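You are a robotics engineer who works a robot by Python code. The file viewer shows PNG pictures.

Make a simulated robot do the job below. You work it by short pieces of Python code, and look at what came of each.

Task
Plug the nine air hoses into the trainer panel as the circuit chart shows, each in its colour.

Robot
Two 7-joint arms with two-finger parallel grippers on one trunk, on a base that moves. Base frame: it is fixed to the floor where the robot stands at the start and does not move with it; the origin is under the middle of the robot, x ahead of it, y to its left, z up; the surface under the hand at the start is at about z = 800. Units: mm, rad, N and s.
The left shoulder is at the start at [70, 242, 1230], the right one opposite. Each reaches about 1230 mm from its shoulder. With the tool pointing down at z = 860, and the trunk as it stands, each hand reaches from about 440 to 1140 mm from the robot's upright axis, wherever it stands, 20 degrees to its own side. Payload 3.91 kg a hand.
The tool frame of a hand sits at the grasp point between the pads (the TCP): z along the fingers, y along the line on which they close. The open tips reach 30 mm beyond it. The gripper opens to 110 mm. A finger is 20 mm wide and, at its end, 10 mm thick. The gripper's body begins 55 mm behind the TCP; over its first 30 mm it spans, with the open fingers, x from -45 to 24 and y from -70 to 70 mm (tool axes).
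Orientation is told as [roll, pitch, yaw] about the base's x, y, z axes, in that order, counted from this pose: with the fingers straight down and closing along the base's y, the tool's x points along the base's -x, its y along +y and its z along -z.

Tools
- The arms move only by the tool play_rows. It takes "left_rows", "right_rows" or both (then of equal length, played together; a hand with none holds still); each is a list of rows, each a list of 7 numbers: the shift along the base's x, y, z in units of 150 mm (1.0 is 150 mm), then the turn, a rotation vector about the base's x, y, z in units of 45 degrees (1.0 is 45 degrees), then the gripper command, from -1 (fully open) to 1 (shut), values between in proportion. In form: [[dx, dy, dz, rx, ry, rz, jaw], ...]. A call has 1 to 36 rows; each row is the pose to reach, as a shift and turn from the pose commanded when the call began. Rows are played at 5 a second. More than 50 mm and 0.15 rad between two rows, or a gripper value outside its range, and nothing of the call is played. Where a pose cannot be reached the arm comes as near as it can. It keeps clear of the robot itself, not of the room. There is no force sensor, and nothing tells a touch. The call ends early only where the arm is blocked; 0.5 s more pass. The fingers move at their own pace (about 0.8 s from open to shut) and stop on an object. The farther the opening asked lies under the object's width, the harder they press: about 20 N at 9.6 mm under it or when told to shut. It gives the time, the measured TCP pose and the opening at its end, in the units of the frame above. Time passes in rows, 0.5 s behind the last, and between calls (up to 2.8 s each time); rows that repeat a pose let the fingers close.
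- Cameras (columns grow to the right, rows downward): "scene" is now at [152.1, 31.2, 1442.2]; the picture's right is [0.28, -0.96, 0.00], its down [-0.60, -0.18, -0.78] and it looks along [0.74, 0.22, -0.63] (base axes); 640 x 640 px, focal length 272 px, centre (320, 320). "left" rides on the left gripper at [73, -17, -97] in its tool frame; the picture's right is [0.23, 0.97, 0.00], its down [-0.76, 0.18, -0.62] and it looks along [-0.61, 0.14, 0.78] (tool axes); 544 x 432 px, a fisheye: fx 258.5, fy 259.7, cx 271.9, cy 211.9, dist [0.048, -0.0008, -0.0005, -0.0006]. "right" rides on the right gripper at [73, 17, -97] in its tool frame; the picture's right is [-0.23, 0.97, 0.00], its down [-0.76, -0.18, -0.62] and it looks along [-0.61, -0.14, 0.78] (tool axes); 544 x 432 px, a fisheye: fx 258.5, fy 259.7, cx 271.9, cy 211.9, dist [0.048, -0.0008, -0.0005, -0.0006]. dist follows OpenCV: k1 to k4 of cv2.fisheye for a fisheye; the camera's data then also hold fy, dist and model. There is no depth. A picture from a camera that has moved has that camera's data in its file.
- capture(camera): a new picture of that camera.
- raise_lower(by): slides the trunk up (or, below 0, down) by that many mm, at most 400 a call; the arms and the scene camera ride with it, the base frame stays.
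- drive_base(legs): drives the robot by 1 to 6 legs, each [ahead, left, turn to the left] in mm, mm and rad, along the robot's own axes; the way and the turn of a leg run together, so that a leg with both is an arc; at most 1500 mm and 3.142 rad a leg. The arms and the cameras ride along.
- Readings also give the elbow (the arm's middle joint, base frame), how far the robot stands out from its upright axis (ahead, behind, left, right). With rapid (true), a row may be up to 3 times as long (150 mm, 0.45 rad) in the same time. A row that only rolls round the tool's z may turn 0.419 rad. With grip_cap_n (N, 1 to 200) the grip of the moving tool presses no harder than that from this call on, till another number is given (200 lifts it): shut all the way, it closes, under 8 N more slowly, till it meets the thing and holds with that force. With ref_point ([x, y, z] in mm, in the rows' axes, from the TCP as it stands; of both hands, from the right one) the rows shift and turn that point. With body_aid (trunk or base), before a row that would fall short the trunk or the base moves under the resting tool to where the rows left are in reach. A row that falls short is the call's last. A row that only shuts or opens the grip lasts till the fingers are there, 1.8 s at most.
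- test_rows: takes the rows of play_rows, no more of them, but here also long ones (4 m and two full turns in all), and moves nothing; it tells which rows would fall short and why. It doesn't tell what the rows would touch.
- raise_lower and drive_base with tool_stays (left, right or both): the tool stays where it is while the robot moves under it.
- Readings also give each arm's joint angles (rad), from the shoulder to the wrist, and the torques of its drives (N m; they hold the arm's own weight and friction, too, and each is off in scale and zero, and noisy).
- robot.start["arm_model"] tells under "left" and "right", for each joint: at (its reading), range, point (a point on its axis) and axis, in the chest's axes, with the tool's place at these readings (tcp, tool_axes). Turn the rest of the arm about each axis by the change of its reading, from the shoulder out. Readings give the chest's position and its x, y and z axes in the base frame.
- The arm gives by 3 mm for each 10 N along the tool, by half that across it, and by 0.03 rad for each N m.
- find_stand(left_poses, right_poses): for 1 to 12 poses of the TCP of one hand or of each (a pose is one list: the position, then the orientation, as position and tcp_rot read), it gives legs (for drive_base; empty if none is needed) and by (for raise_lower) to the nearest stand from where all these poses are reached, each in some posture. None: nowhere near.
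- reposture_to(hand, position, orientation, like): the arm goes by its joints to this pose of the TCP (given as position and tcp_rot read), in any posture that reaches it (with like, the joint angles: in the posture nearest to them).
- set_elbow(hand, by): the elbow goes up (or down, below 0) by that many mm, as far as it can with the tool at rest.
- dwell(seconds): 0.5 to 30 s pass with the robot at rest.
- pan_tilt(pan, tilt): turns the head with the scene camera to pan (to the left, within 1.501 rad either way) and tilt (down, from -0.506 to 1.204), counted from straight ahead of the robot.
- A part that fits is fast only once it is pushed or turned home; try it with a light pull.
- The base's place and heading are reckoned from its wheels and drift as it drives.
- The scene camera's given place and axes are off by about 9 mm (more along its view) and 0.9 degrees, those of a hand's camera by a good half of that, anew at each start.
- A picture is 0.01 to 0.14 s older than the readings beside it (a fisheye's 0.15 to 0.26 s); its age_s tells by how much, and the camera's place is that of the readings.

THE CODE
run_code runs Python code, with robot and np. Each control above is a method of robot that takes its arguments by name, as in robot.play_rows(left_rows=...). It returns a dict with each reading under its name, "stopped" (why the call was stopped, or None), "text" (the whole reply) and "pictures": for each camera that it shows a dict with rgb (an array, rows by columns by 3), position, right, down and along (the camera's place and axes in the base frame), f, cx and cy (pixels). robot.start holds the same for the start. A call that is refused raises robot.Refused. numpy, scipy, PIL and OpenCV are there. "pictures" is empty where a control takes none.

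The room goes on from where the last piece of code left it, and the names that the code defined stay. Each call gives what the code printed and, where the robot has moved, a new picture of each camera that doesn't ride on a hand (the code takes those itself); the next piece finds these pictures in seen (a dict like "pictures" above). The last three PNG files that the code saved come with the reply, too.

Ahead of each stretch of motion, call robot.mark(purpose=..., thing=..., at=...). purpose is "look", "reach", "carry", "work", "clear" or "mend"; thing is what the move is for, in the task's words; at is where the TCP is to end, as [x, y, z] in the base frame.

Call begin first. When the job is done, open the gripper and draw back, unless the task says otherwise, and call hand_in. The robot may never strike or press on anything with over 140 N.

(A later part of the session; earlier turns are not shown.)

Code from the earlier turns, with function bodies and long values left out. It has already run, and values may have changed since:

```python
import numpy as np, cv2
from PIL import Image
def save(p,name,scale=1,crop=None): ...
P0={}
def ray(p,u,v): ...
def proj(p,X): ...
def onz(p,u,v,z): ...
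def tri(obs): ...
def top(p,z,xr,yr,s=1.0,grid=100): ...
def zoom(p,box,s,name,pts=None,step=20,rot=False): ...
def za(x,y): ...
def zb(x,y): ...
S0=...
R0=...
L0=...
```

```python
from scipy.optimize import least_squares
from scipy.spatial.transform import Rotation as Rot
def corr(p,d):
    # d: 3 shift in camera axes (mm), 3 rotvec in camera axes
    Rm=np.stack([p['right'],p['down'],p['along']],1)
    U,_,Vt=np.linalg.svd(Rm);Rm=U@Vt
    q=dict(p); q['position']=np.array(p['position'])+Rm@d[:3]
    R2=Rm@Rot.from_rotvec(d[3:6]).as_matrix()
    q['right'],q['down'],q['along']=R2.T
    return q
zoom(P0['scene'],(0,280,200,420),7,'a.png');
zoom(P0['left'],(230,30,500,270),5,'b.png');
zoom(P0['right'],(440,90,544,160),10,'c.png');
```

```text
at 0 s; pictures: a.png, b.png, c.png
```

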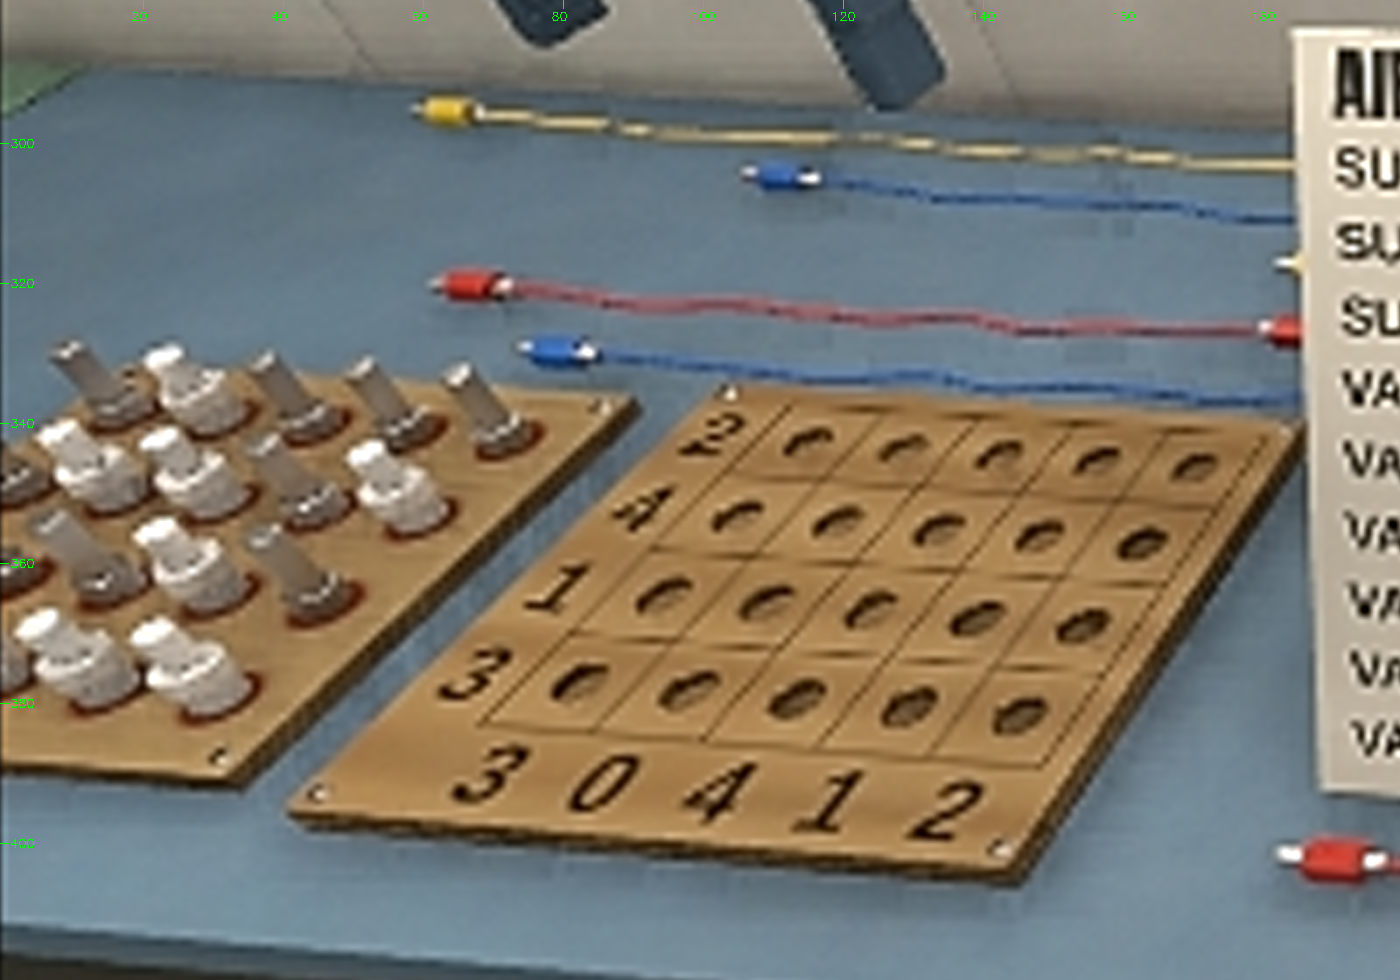

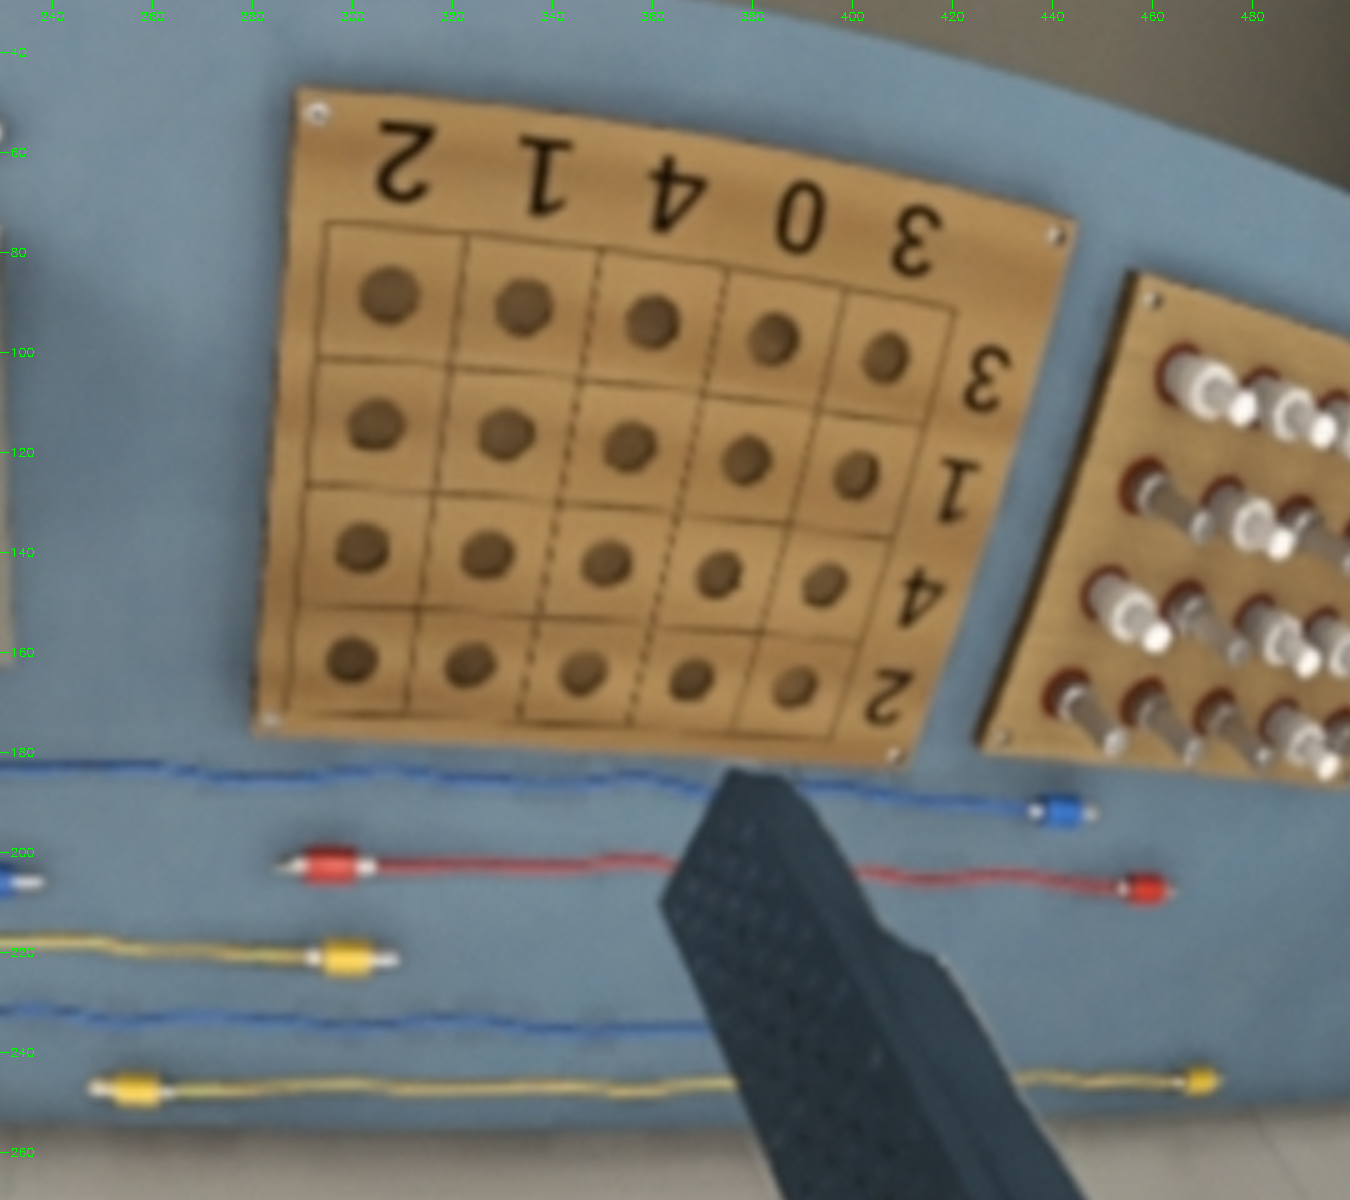

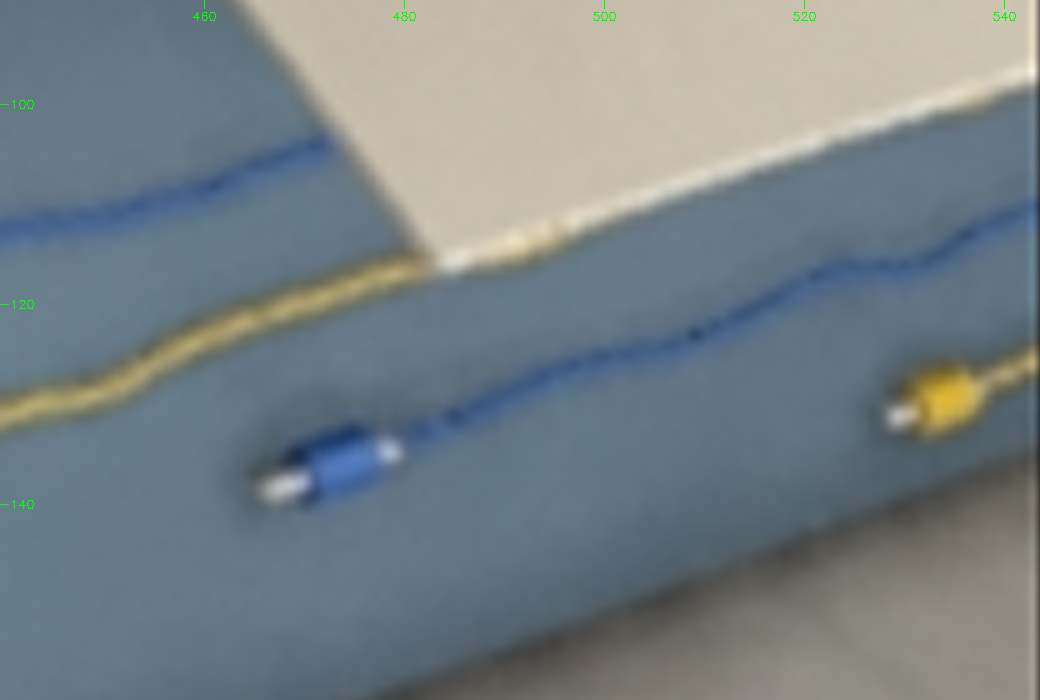

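```python
def zz(x0,y0,s): return lambda x,y:(x0+(x-(s-1)/2)/s,y0+(y-(s-1)/2)/s)
a=zz(0,280,7);b=zz(230,30,5);c=zz(440,90,10)
S0.update({'Y3l':a(450,110),'B3l':a(778,176),'R2l':a(468,285),'B1l':a(557,350),'R1l':a(1332,859),'sc1':a(1001,848),'sc2':a(319,792),'sc3':a(729,392),'sc4':a(218,755),'sc5':a(603,406),
 'h1':a(1020,714),'h2':a(579,681),'h3':a(809,441),'h4':a(1194,466),'airTL':a(1293,30),'airBL':a(1319,790)})
L0.update({'Y3l':b(1201,1081),'R2l':b(1147,889),'B1l':b(1062,812),'sc1':b(316,112),'sc2':b(1057,235),'sc3':b(897,755),'sc4':b(1153,299),'sc5':b(1005,738),
 'h1':b(388,295),'h2':b(885,358),'h3':b(795,687),'h4':b(351,661),'Y3r':b(138,1090),'R2r':b(331,866),'Y2l':b(348,959),'B2l':(455/2,411/2),'R1l':(215.3,56.4)})
R0.update({'Y3r':c(946,400),'B3r':c(340,464),'B2r':zb(702,319),'airTR':c(436,266)})
R0.pop('LU',None)
OB={'scene':S0,'left':L0,'right':R0}
names=sorted(set(S0)|set(L0)|set(R0))
plugs=[n for n in names if len(n)==3 and n[0] in 'RYB' and n[2] in 'lr']
rows={'top':['LD','LU','GO','GC','PI','PO'],'mid':['1A','1P','1B','2A','2P','2B','3A','3P','3B'],'low':['X','Y','Z']}
X0={}
for n in names:
    obs=[(P0[c],*OB[c][n]) for c in OB if n in OB[c]]
    if len(obs)>1: X0[n]=tri(obs)[0]
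    elif n in plugs: X0[n]=onz(obs[0][0],obs[0][1],obs[0][2],808)
    else: X0[n]=onz(obs[0][0],obs[0][1],obs[0][2],1060 if n in rows['top'] else 970)
def unpack(x):
    D={c:x[i*6:i*6+6]*[1,1,1,.001,.001,.001] for i,c in enumerate(OB)}
    g=x[18:26]; X={n:x[26+3*i:29+3*i] for i,n in enumerate(names)}
    return D,g,X
def res(x):
    D,g,X=unpack(x); r=[]
    zt,zb_,z1,z2,z3,ang,dist,tilt=g
    for c in OB:
        q=corr(P0[c],D[c]); s=1 if c=='scene' else 0.6
        r+=list(D[c][:3]/(6*s))+list(D[c][3:]/(0.012*s))
        for n,uv in OB[c].items(): r+=list((proj(q,X[n])-uv)/0.6)
    r.append((zt-800)/15)
    for n in plugs: r.append((X[n][2]-zt-8)/1)
    for n in ['corner','pegBL','pegBR','airBL','airBR']: r.append((X[n][2]-zt-2)/3)
    for n in ['sc1','sc2','sc3','h1','h2','h3','h4']: r.append((X[n][2]-zb_)/1.5)
    r.append((X['pegTL'][2]-X['pegTR'][2])/1); r.append((X['airTL'][2]-X['airTR'][2])/1)
    nv=np.array([np.cos(ang/100),np.sin(ang/100),0])
    for k,z in zip(['top','mid','low'],[z1,z2,z3]):
        for n in rows[k]:
            r.append((X[n][2]-z)/0.3); r.append((X[n]@nv-dist-tilt/100*(z-960))/0.3)
    r.append(tilt/20)
    return np.array(r)
x0=np.concatenate([np.zeros(18),[800,815,1060,960,880,20,930,0]]+[X0[n] for n in names])
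sol=least_squares(res,x0)
D0,g,XB=unpack(sol.x); print(sol.cost,np.round(g,1))
for c in D0: print(c,np.round(D0[c][:3],1),np.round(np.degrees(D0[c][3:]),2))
ang=g[5]/100
print(np.degrees(ang))
ev=np.array([np.cos(ang),np.sin(ang),0]); el=np.array([-np.sin(ang),np.cos(ang),0])
for n in names: print(n,np.round(XB[n]),' v,l:',round(XB[n]@ev),round(XB[n]@el))
```

```text
21.36130384863673 [ 807.   819.8 1043.8  951.1  865.1   19.5  917.1    3.6]
scene [ 3.5 -4.1  1.6] [-0.45  0.79  0.05]
left [ 0.7 -4.4  7.6] [0.09 0.43 0.23]
right [-0.8  2.6 -7.5] [-0.16  0.31 -0.12]
11.184064490850108
1A [917.  86. 951.]  v,l: 917 -93
1B [936.  -7. 951.]  v,l: 917 -188
1P [927.  40. 951.]  v,l: 917 -141
2A [ 956. -108.  951.]  v,l: 917 -291
2B [ 974. -201.  951.]  v,l: 917 -386
2P [ 965. -155.  951.]  v,l: 917 -339
3A [ 994. -303.  951.]  v,l: 917 -490
3B [1013. -396.  951.]  v,l: 917 -585
3P [1004. -349.  951.]  v,l: 917 -537
B1l [ 607. 1014.  815.]  v,l: 792 877
B2l [762. 533. 815.]  v,l: 850 375
B2r [ 885. -110.  815.]  v,l: 847 -280
B3l [ 752. 1032.  815.]  v,l: 938 866
B3r [873. 385. 815.]  v,l: 931 209
GC [ 975. -189. 1044.]  v,l: 920 -375
GO [ 962. -120. 1044.]  v,l: 920 -305
LD [ 923.   75. 1044.]  v,l: 920 -105
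LU [ 937.    6. 1044.]  v,l: 920 -176
PI [1000. -316. 1044.]  v,l: 920 -504
PO [1014. -385. 1044.]  v,l: 920 -574
R1l [465. 468. 815.]  v,l: 546 369
R1r [549.  38. 815.]  v,l: 546 -69
R2l [ 633. 1103.  815.]  v,l: 835 959
R2r [721. 676. 815.]  v,l: 839 524
R3l [768. 181. 815.]  v,l: 788 28
X [ 953. -108.  865.]  v,l: 914 -291
Y [ 962. -154.  865.]  v,l: 914 -338
Y1l [481. 232. 815.]  v,l: 517 134
Y1r [ 608. -412.  815.]  v,l: 517 -522
Y2l [770. 699. 815.]  v,l: 891 536
Y2r [898.  57. 815.]  v,l: 892 -118
Y3l [ 749. 1264.  815.]  v,l: 980 1094
Y3r [874. 622. 815.]  v,l: 978 440
Z [ 971. -200.  865.]  v,l: 914 -385
airBL [492. 495. 811.]  v,l: 579 390
airBR [562. 144. 811.]  v,l: 580 32
airTL [ 639.  526. 1069.]  v,l: 729 392
airTR [ 710.  174. 1069.]  v,l: 730 33
corner [ 605. -571.  805.]  v,l: 483 -678
h1 [484. 628. 820.]  v,l: 597 522
h2 [449. 811. 820.]  v,l: 597 708
h3 [586. 837. 820.]  v,l: 737 708
h4 [622. 655. 820.]  v,l: 737 522
pegBL [633. -34. 811.]  v,l: 614 -156
pegBR [ 698. -367.  811.]  v,l: 613 -495
pegTL [ 740.  -11. 1000.]  v,l: 724 -155
pegTR [ 806. -345. 1000.]  v,l: 724 -495
sc1 [431. 588. 820.]  v,l: 537 493
sc2 [379. 858. 820.]  v,l: 539 768
sc3 [602. 902. 820.]  v,l: 766 768
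sc4 [382. 915. 818.]  v,l: 552 823
sc5 [581. 956. 816.]  v,l: 755 825
at 0 s; pictures: none, as the robot has not moved
```

```python
R_BASE=np.diag([-1.,1,-1])
def toolR(rpy): return Rot.from_euler('xyz',rpy).as_matrix()@R_BASE
st=robot.start
sc=corr(P0['scene'],D0['scene'])
def toolpts(r,h,pts): return np.array(r[h+'_position'])+np.array(pts)@toolR(r[h+'_tcp_rot']).T
pts=[[0,0,0],[0,55,30],[0,-55,30],[24,70,-55],[24,-70,-55],[-45,70,-55],[-45,-70,-55],[24,70,-85],[24,-70,-85],[0,0,-190]]
zoom(P0['scene'],(390,80,570,290),6,'a.png',proj(sc,toolpts(st,'right',pts+[[73,17,-97]])));
zoom(P0['scene'],(0,110,150,310),6,'b.png',proj(sc,toolpts(st,'left',pts+[[73,-17,-97]])));
print(toolpts(st,'right',[[73,17,-97]]),toolpts(st,'left',[[73,-17,-97]]))
t=robot.test_rows(left_rows=[[0,0,-1,0,0,0,-1]])
print(t)
```

```text
[[ 602.25983519  -54.45168027 1313.81161199]] [[ 409.36897178  545.21114607 1270.1829515 ]]
{'stopped': None, 'text': 'every row is in reach', 'every row is in reach': '', 'pictures': {}}
at 0 s; pictures: scene, a.png, b.png
```

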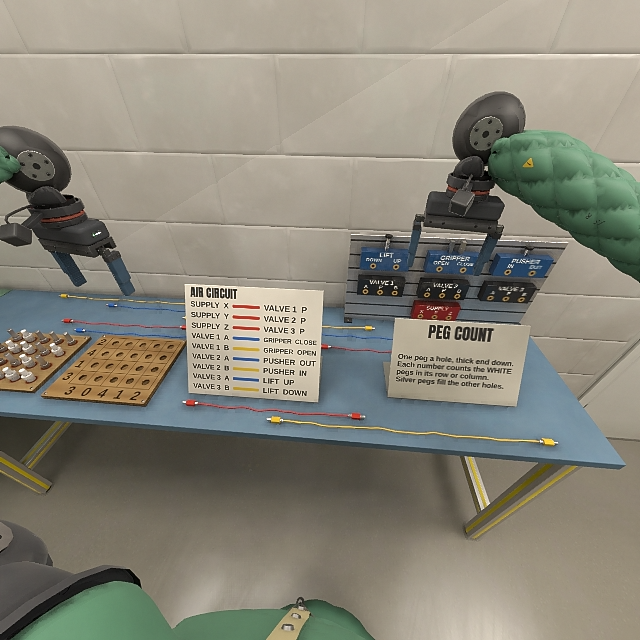

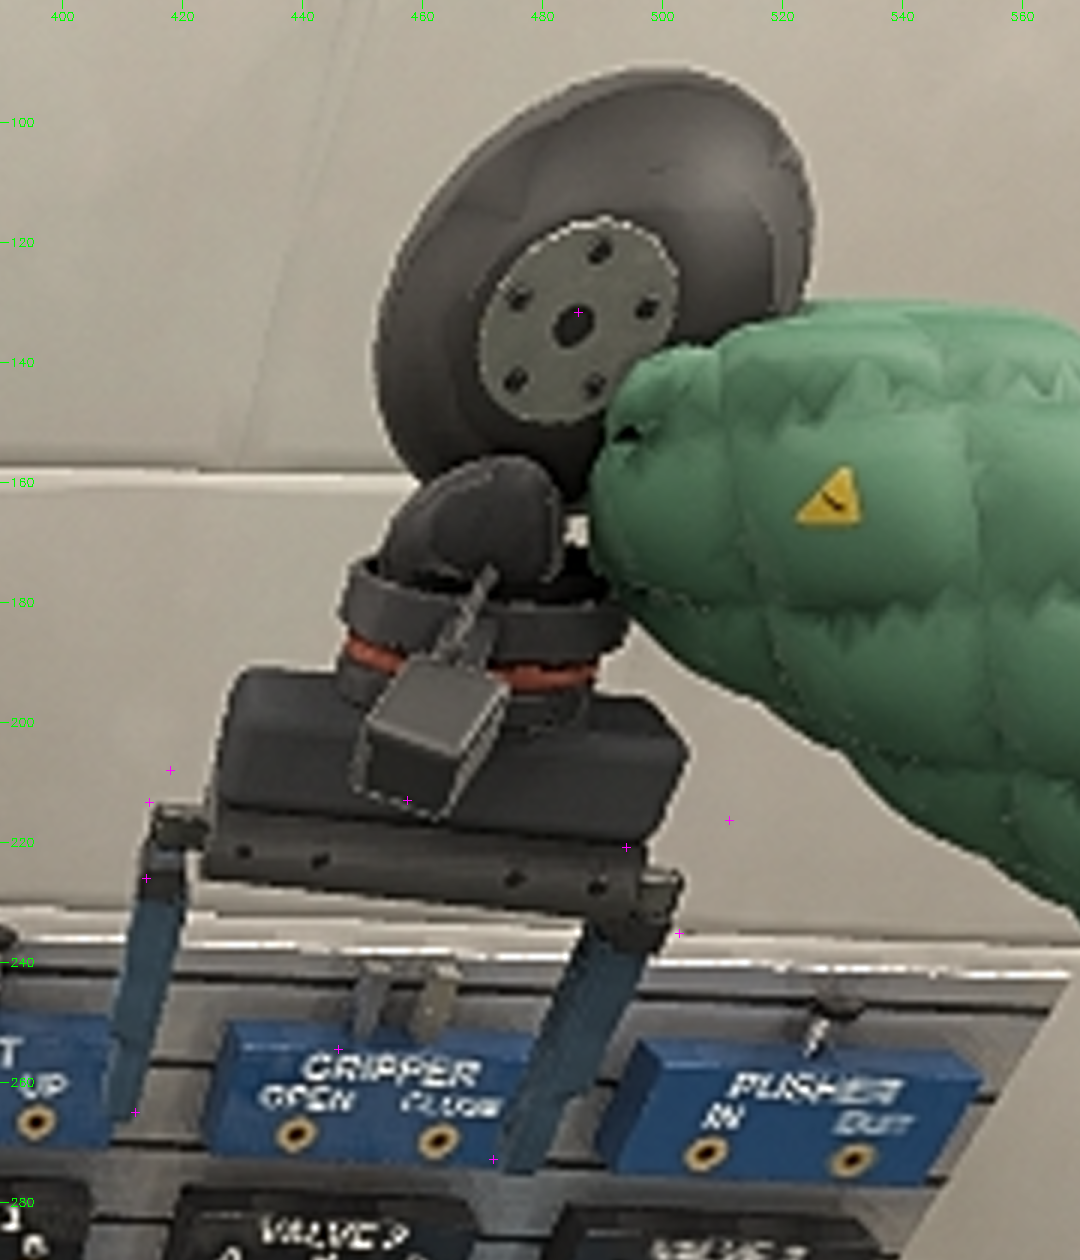

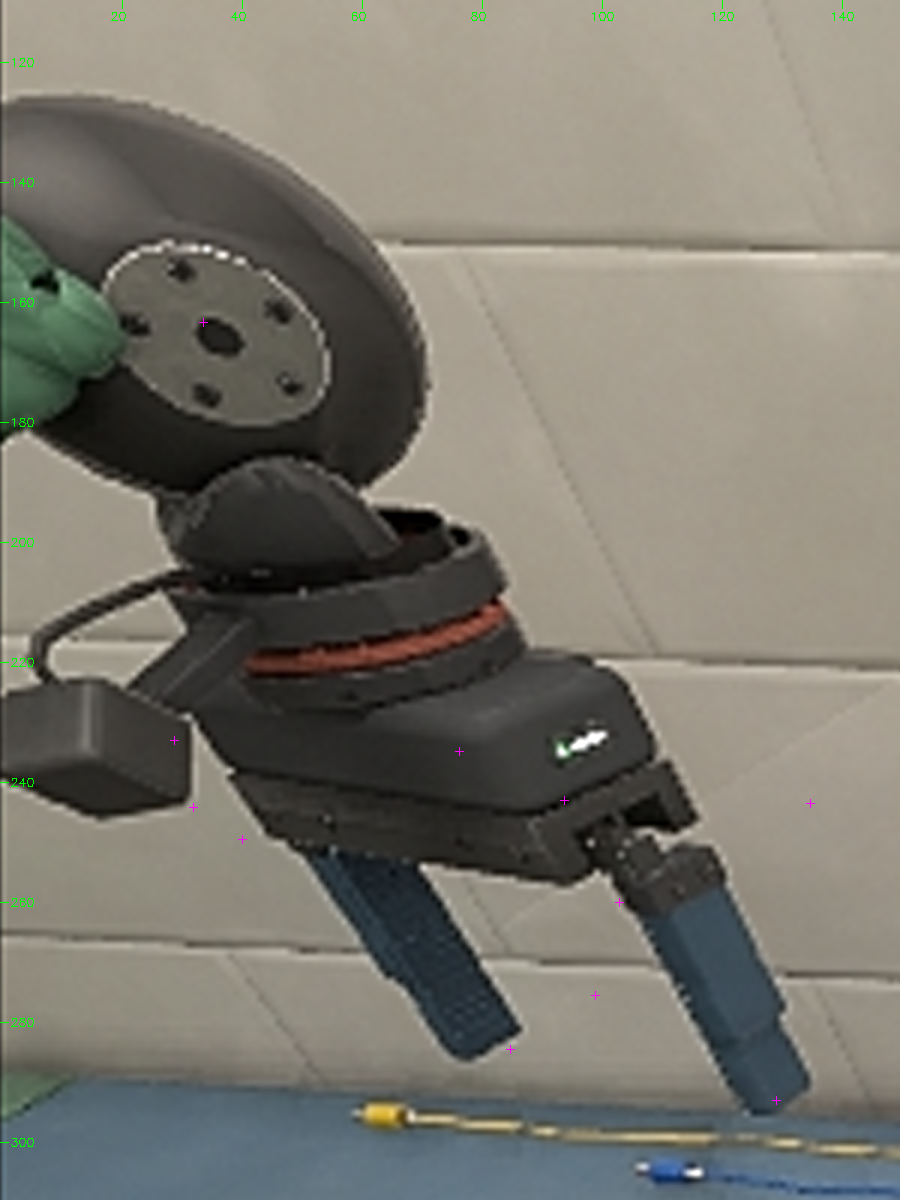

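```python
import time
AM=robot.start['arm_model']
def fk(h,q):
    m=AM[h]; R=np.eye(3); t=np.zeros(3); P=[];A=[]
    for i in range(7):
        p=np.array(m['point'][i]);a=np.array(m['axis'][i]);a=a/np.linalg.norm(a)
        P.append(R@p+t);A.append(R@a)
        th=q[i]-m['at'][i]; K=np.array([[0,-a[2],a[1]],[a[2],0,-a[0]],[-a[1],a[0],0]])
        Ri=np.eye(3)+np.sin(th)*K+(1-np.cos(th))*K@K
        t=t+R@(p-Ri@p); R=R@Ri
    return R@np.array(m['tcp'])+t,R@np.array(m['tool_axes']).T,np.array(P),np.array(A)
for h in ['left','right']:
    p,R,P,A=fk(h,AM[h]['at']); C=np.array(st['chest axes']).T; c=np.array(st['chest position'])
    print(h,C@p+c,st[h+'_position'],C@P[3]+c,st[h+'_elbow']); print(np.round(C@R,3))
    print(np.linalg.norm(P[3]-P[1]),np.linalg.norm(P[5]-P[3]),np.linalg.norm(P[5]-p))
    p,R,P,A=fk(h,np.zeros(7)); print(np.round(P),np.round(A,2),np.round(p),np.round(R,2))
zoom(P0['left'],(180,235,544,320),4,'a.png');
zoom(P0['right'],(330,0,544,230),5,'b.png');
zoom(P0['scene'],(0,180,360,330),4,'c.png');
```

```text
left [ 473.9871   559.57484 1180.08512] [482.3, 562.6, 1173.2] [  11.479    746.3516  1424.51344] [10.1, 743.6, 1426.6]
[[-1.    -0.003  0.008]
 [-0.003  1.     0.002]
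 [-0.008  0.002 -1.   ]]
542.1106160185392 500.53156743606087 190.02276179447557
[[   61.   152.     2.]
 [   61.   239.     2.]
 [   63.   240.  -160.]
 [  102.   241.  -539.]
 [   66.   241.  -699.]
 [   69.   242. -1038.]
 [   69.   242. -1093.]] [[ 0.   -1.   -0.  ]
 [ 1.   -0.    0.01]
 [-0.01 -0.    1.  ]
 [-0.   -1.   -0.  ]
 [-0.01 -0.    1.  ]
 [-0.   -1.   -0.  ]
 [-0.01 -0.    1.  ]] [   70.   242. -1228.] [[-1.    0.    0.01]
 [ 0.    1.    0.  ]
 [-0.01  0.   -1.  ]]
right [ 666.1685   -75.0126  1220.71898] [675.1, -71.5, 1216.7] [ 539.9669  -508.89324 1194.01562] [539.6, -511.2, 1193.5]
[[-1.    -0.     0.006]
 [-0.     1.     0.002]
 [-0.006  0.002 -1.   ]]
542.0583824644722 500.59529562312105 189.91685022661892
[[ 6.100e+01 -1.590e+02  1.000e+00]
 [ 6.100e+01 -2.460e+02  0.000e+00]
 [ 6.300e+01 -2.460e+02 -1.620e+02]
 [ 1.020e+02 -2.450e+02 -5.400e+02]
 [ 6.600e+01 -2.440e+02 -7.000e+02]
 [ 6.900e+01 -2.430e+02 -1.040e+03]
 [ 6.900e+01 -2.430e+02 -1.095e+03]] [[ 0.   -1.   -0.  ]
 [-1.    0.   -0.01]
 [ 0.01  0.   -1.  ]
 [ 0.   -1.   -0.  ]
 [ 0.01  0.   -1.  ]
 [ 0.   -1.   -0.  ]
 [ 0.01  0.   -1.  ]] [   70.  -243. -1229.] [[-1.   -0.    0.01]
 [ 0.    1.    0.  ]
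 [-0.01  0.   -1.  ]]
at 0 s; pictures: a.png, b.png, c.png
```

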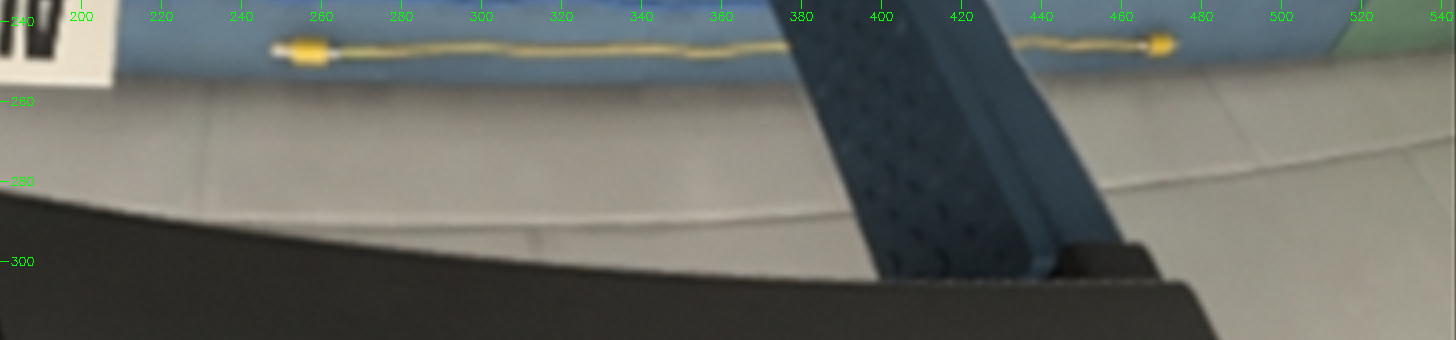

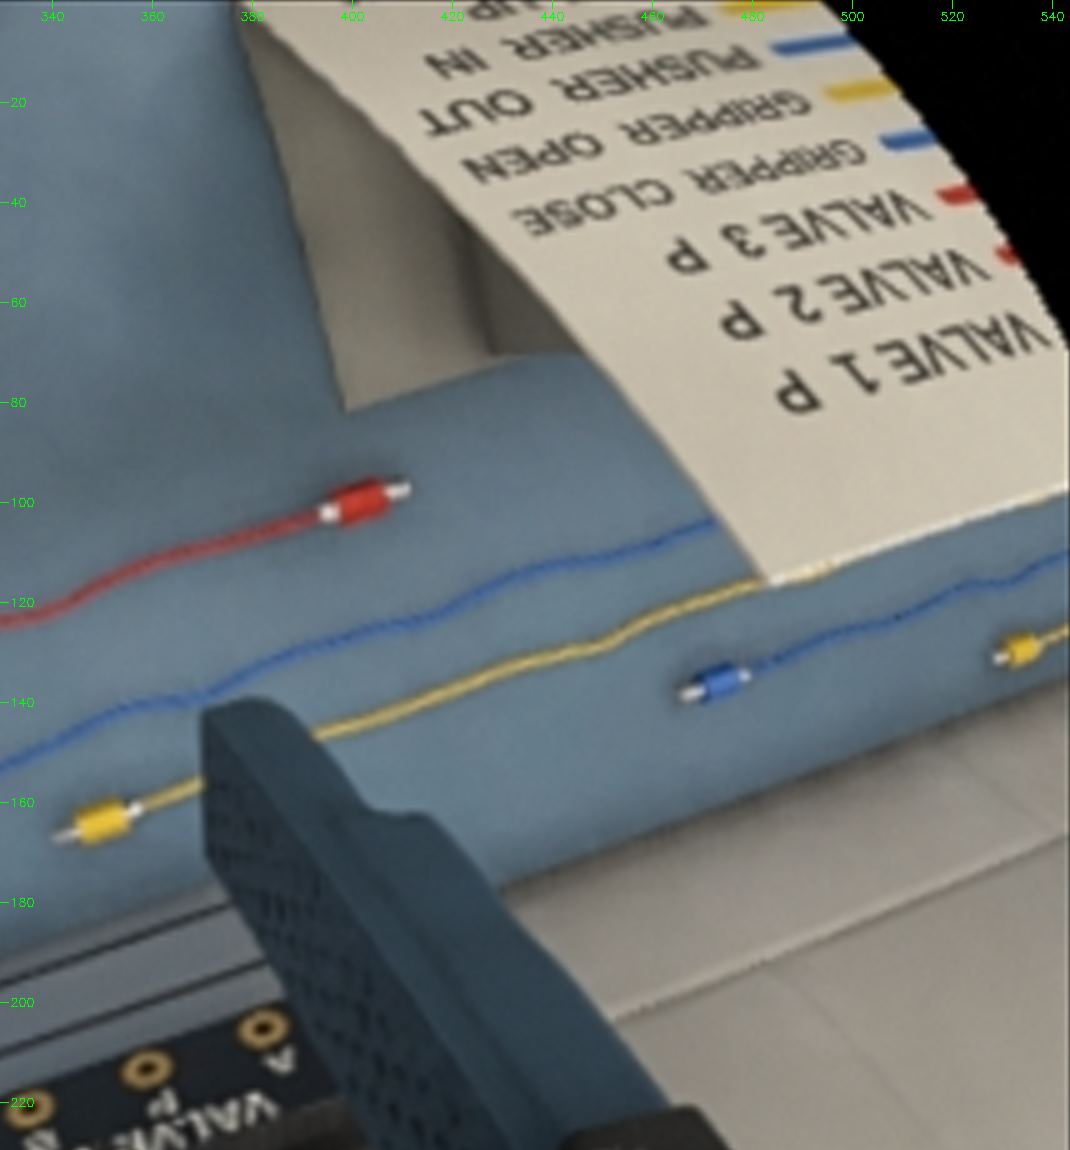

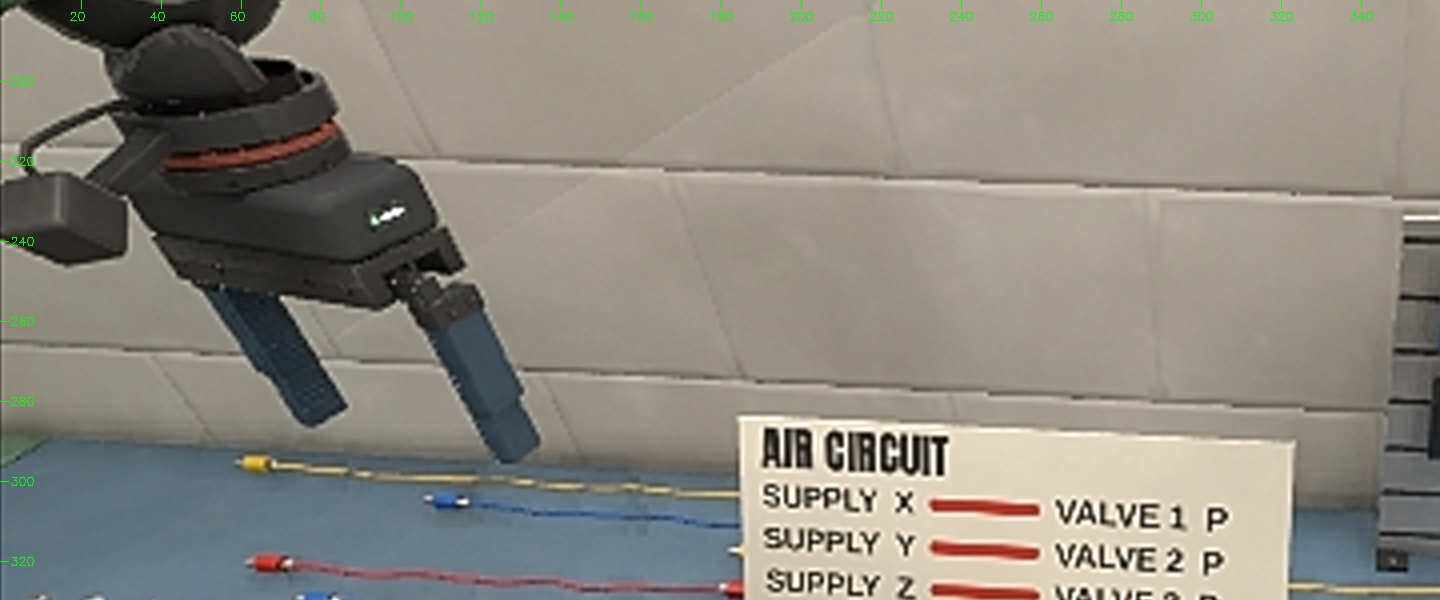

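```python
CC={c:corr(P0[c],D0[c]) for c in P0}
TW=np.stack([ev,el,[0,0,1.]],1)  # table->base
def T(X): return np.asarray(X)@TW
a=zz(180,235,4);c=zz(0,180,4);b=zz(330,0,5)
for s_,l_ in [(c(742,376),a(533,229)),(c(953,392),a(205,224)),(c(153,350),a(1262,169))]:
    X,e=tri([(CC['scene'],*s_),(CC['left'],*l_)]); print(np.round(T(X)),e)
for uv in [a(300,82),a(700,85),a(1100,73)]: print('edge L',np.round(T(onz(CC['left'],*uv,807))))
for uv in [b(500,887),b(1060,680)]: print('edge R',np.round(T(onz(CC['right'],*uv,807))))
for uv in [b(345,410),b(490,355),b(580,352),b(480,260)]: print('foot',np.round(T(onz(CC['right'],*uv,809))))
def onv(p,u,v,vv):
    d=ray(p,u,v); o=np.array(p['position']); return o+d*(vv-o@ev)/(d@ev)
for nm,uv in dict(panelTL=za(95,88),panelTR=za(1398,135),panelBL=za(58,580),foot=za(78,603)).items(): print(nm,np.round(T(onv(CC['scene'],*uv,945))))
for nm,uv in dict(liftTL=za(160,188),liftBR=za(442,307),v1TL=za(143,352),v1BL=za(133,447),v1BR=za(400,460),supTL=za(475,505),supTR=za(753,520),supBL=za(458,590),pushTR=za(1312,240),pushBL=za(948,334)).items(): print(nm,np.round(T(onv(CC['scene'],*uv,918))))
print('panel bottom',[np.round(T(onz(CC['right'],*zb(*q),807))) for q in [(1270,340),(820,500),(140,740)]])
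```

```text
[1017.  574.  922.] [array([-0. ,  0.1]), array([-0. ,  0.2])]
[1036.  379.  906.] [array([ 0. , -0.4]), array([ 0.1, -0.6])]
[1012. 1161.  921.] [array([0.2, 0. ]), array([ 0.2, -0. ])]
edge L [1017.  433.  807.]
edge L [1017.  705.  807.]
edge L [1018. 1056.  807.]
edge R [1012.   77.  807.]
edge R [1013.  488.  807.]
foot [749.  33. 809.]
foot [744. 103. 809.]
foot [754. 147. 809.]
foot [704. 107. 809.]
panelTL [ 945.  -31. 1129.]
panelTR [ 945. -641. 1132.]
panelBL [945. -33. 819.]
foot [945. -47. 801.]
liftTL [ 918.  -66. 1091.]
liftBR [ 918. -215. 1033.]
v1TL [918. -67. 998.]
v1BL [918. -67. 937.]
v1BR [ 918. -213.  938.]
supTL [ 918. -259.  910.]
supTR [ 918. -410.  910.]
supBL [ 918. -263.  850.]
pushTR [ 918. -610. 1090.]
pushBL [ 918. -466. 1031.]
panel bottom [array([949., -76., 807.]), array([ 950., -271.,  807.]), array([ 950., -623.,  807.])]
at 0 s; pictures: none, as the robot has not moved
```

```python
def fpts(w):
    return [[sx*10,sy*w/2,z] for sy in (1,-1) for sx in (1,-1) for z in (30,0,-30)]+[[sx*10,sy*(w/2+10),30] for sy in (1,-1) for sx in (1,-1)]
outs=[]
for h,boxes in [('left',[(100,125,190,225),(345,170,435,270)]),('right',[(130,170,220,270),(350,125,440,225)])]:
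    row=[]
    for bx in boxes:
        im=np.clip(255*(P0[h]['rgb']/255.)**0.6,0,255).astype(np.uint8)
        row.append(zoom(im,bx,8,None,proj(P0[h],toolpts(st,h,fpts(110)))))
    Image.fromarray(np.hstack(row)).save(h+'.png')
```

```text
at 0 s; pictures: left.png, right.png
```

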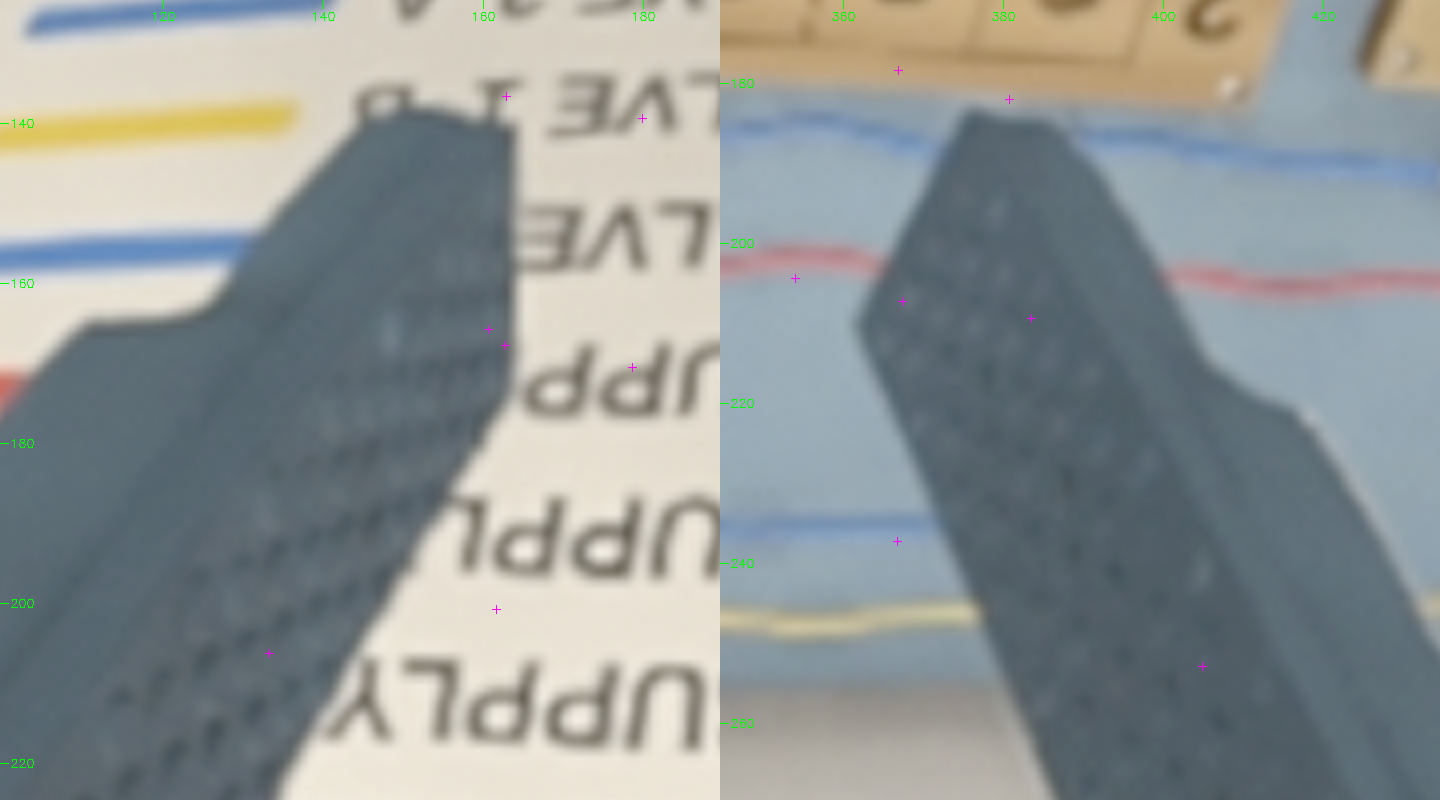

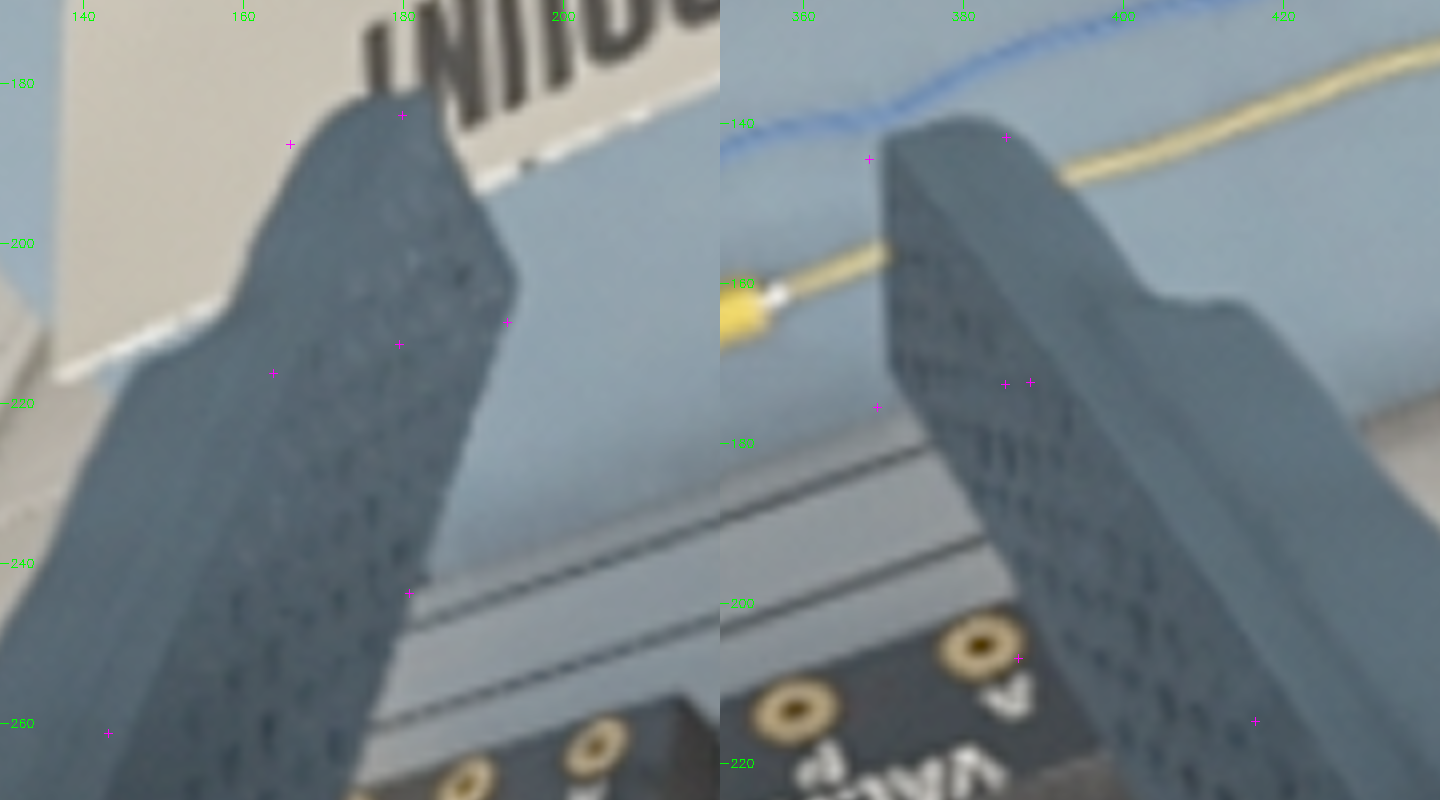

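```python
FO={'left':[([10,-55,30],(163.7,140.2)),([-10,-55,30],(163.6,173.0)),([10,55,30],(376.0,183.5)),([-10,55,30],(361.3,210.0))],
    'right':[([10,-55,30],(183.7,180.7)),([-10,-55,30],(194.2,205.0)),([10,55,30],(369.7,142.0)),([-10,55,30],(370.3,170.0))]}
for h in FO:
    Rt=toolR(st[h+'_tcp_rot']); p=P0[h]
    print(h,np.round((p['position']-np.array(st[h+'_position']))@Rt,1),np.round(np.stack([p['right'],p['down'],p['along']])@Rt,3))
    print(np.round(proj(p,toolpts(st,h,[f[0] for f in FO[h]])),1))
def res2(x):
    r=list(res(x[:-2])); D,g,X=unpack(x[:-2]); hw,dz=x[-2:]
    for h in FO:
        q=corr(P0[h],D[h])
        for f,uv in FO[h]:
            f=[np.sign(f[0])*(10+hw),f[1],30+dz]
            r+=list((proj(q,toolpts(st,h,[f]))[0]-uv)/0.6)
    r+=[hw/0.5,dz/0.7]
    return np.array(r)
sol2=least_squares(res2,np.r_[sol.x,0,0])
D1,g,XB1=unpack(sol2.x[:-2]); print(sol2.cost,np.round(g,1),sol2.x[-2:]); print(np.round(sol2.fun[-18:]*.6,1))
for c in D1: print(c,np.round(D1[c][:3],1),np.round(np.degrees(D1[c][3:]),2))
for n in names:
    if n[0] not in 'hs': print(n,np.round(T(XB1[n]),1))
```

```text
left [ 72.  -17.7 -98.4] [[ 0.226  0.974  0.001]
 [-0.762  0.177 -0.624]
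 [-0.607  0.14   0.782]]
[[179.9 139.3]
 [178.6 170.4]
 [366.8 178.4]
 [353.9 204.4]]
right [ 74.5  16.6 -95.8] [[-0.231  0.973 -0.   ]
 [-0.76  -0.18  -0.624]
 [-0.607 -0.144  0.781]]
[[179.8 183.9]
 [192.9 209.8]
 [368.2 144.5]
 [369.2 175.4]]
31.9393266054639 [ 799.3  811.7 1037.8  944.6  858.1   19.4  922.6    3.5] [-0.72848541 -0.54223594]
[ 0.1  0.2  0.1  0.1 -0.5 -0.3  0.3  0.  -0.7 -0.1  0.7 -0.4 -0.1 -0.1
  0.1  0.4 -0.9 -0.5]
scene [ 2.2 -2.   6.6] [-0.46  1.07  0.1 ]
left [ 0.8 -3.7 17.5] [0.18 0.26 0.31]
right [-1.8  2.2 -1.6] [-0.27  0.18 -0.04]
1A [922.  -96.6 944.6]
1B [ 921.9 -192.1  944.6]
1P [ 922.  -144.4  944.6]
2A [ 921.8 -295.6  944.6]
2B [ 921.8 -391.7  944.6]
2P [ 921.8 -343.6  944.6]
3A [ 921.7 -495.8  944.6]
3B [ 921.6 -591.6  944.6]
3P [ 921.6 -543.7  944.6]
B1l [798.8 875.3 807.3]
B2l [856.2 373.8 807.3]
B2r [ 852.1 -284.   807.3]
B3l [944.8 863.7 807.3]
B3r [937.3 206.8 807.3]
GC [ 925.1 -379.8 1037.8]
GO [ 925.1 -309.1 1037.8]
LD [ 925.3 -108.6 1037.8]
LU [ 925.2 -179.2 1037.8]
PI [ 925.  -510.3 1037.8]
PO [ 924.9 -580.7 1037.8]
R1l [552.2 368.3 807.5]
R1r [549.9 -71.3 807.2]
R2l [841.7 956.5 807.4]
R2r [844.7 522.2 807.3]
R3l [793.3  25.7 807. ]
X [ 918.8 -295.6  858.1]
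Y [ 918.7 -342.6  858.1]
Y1l [521.7 133.2 807.3]
Y1r [ 519.2 -526.8  807.2]
Y2l [896.9 534.9 807.3]
Y2r [ 897.3 -121.7  807.4]
Y3l [ 987.1 1090.5  807.4]
Y3r [984.7 438.5 807.3]
Z [ 918.7 -390.   858.1]
airBL [584.8 389.7 803. ]
airBR [584.5  30.7 803.1]
airTL [ 735.   391.5 1061.9]
airTR [ 734.7   31.5 1062.4]
corner [ 484.3 -683.7  798. ]
pegBL [ 618.1 -158.8  803.2]
pegBR [ 616.2 -500.5  803.2]
pegTL [ 727.5 -157.5  994. ]
pegTR [ 727.1 -499.4  994.2]
at 0 s; pictures: none, as the robot has not moved
```

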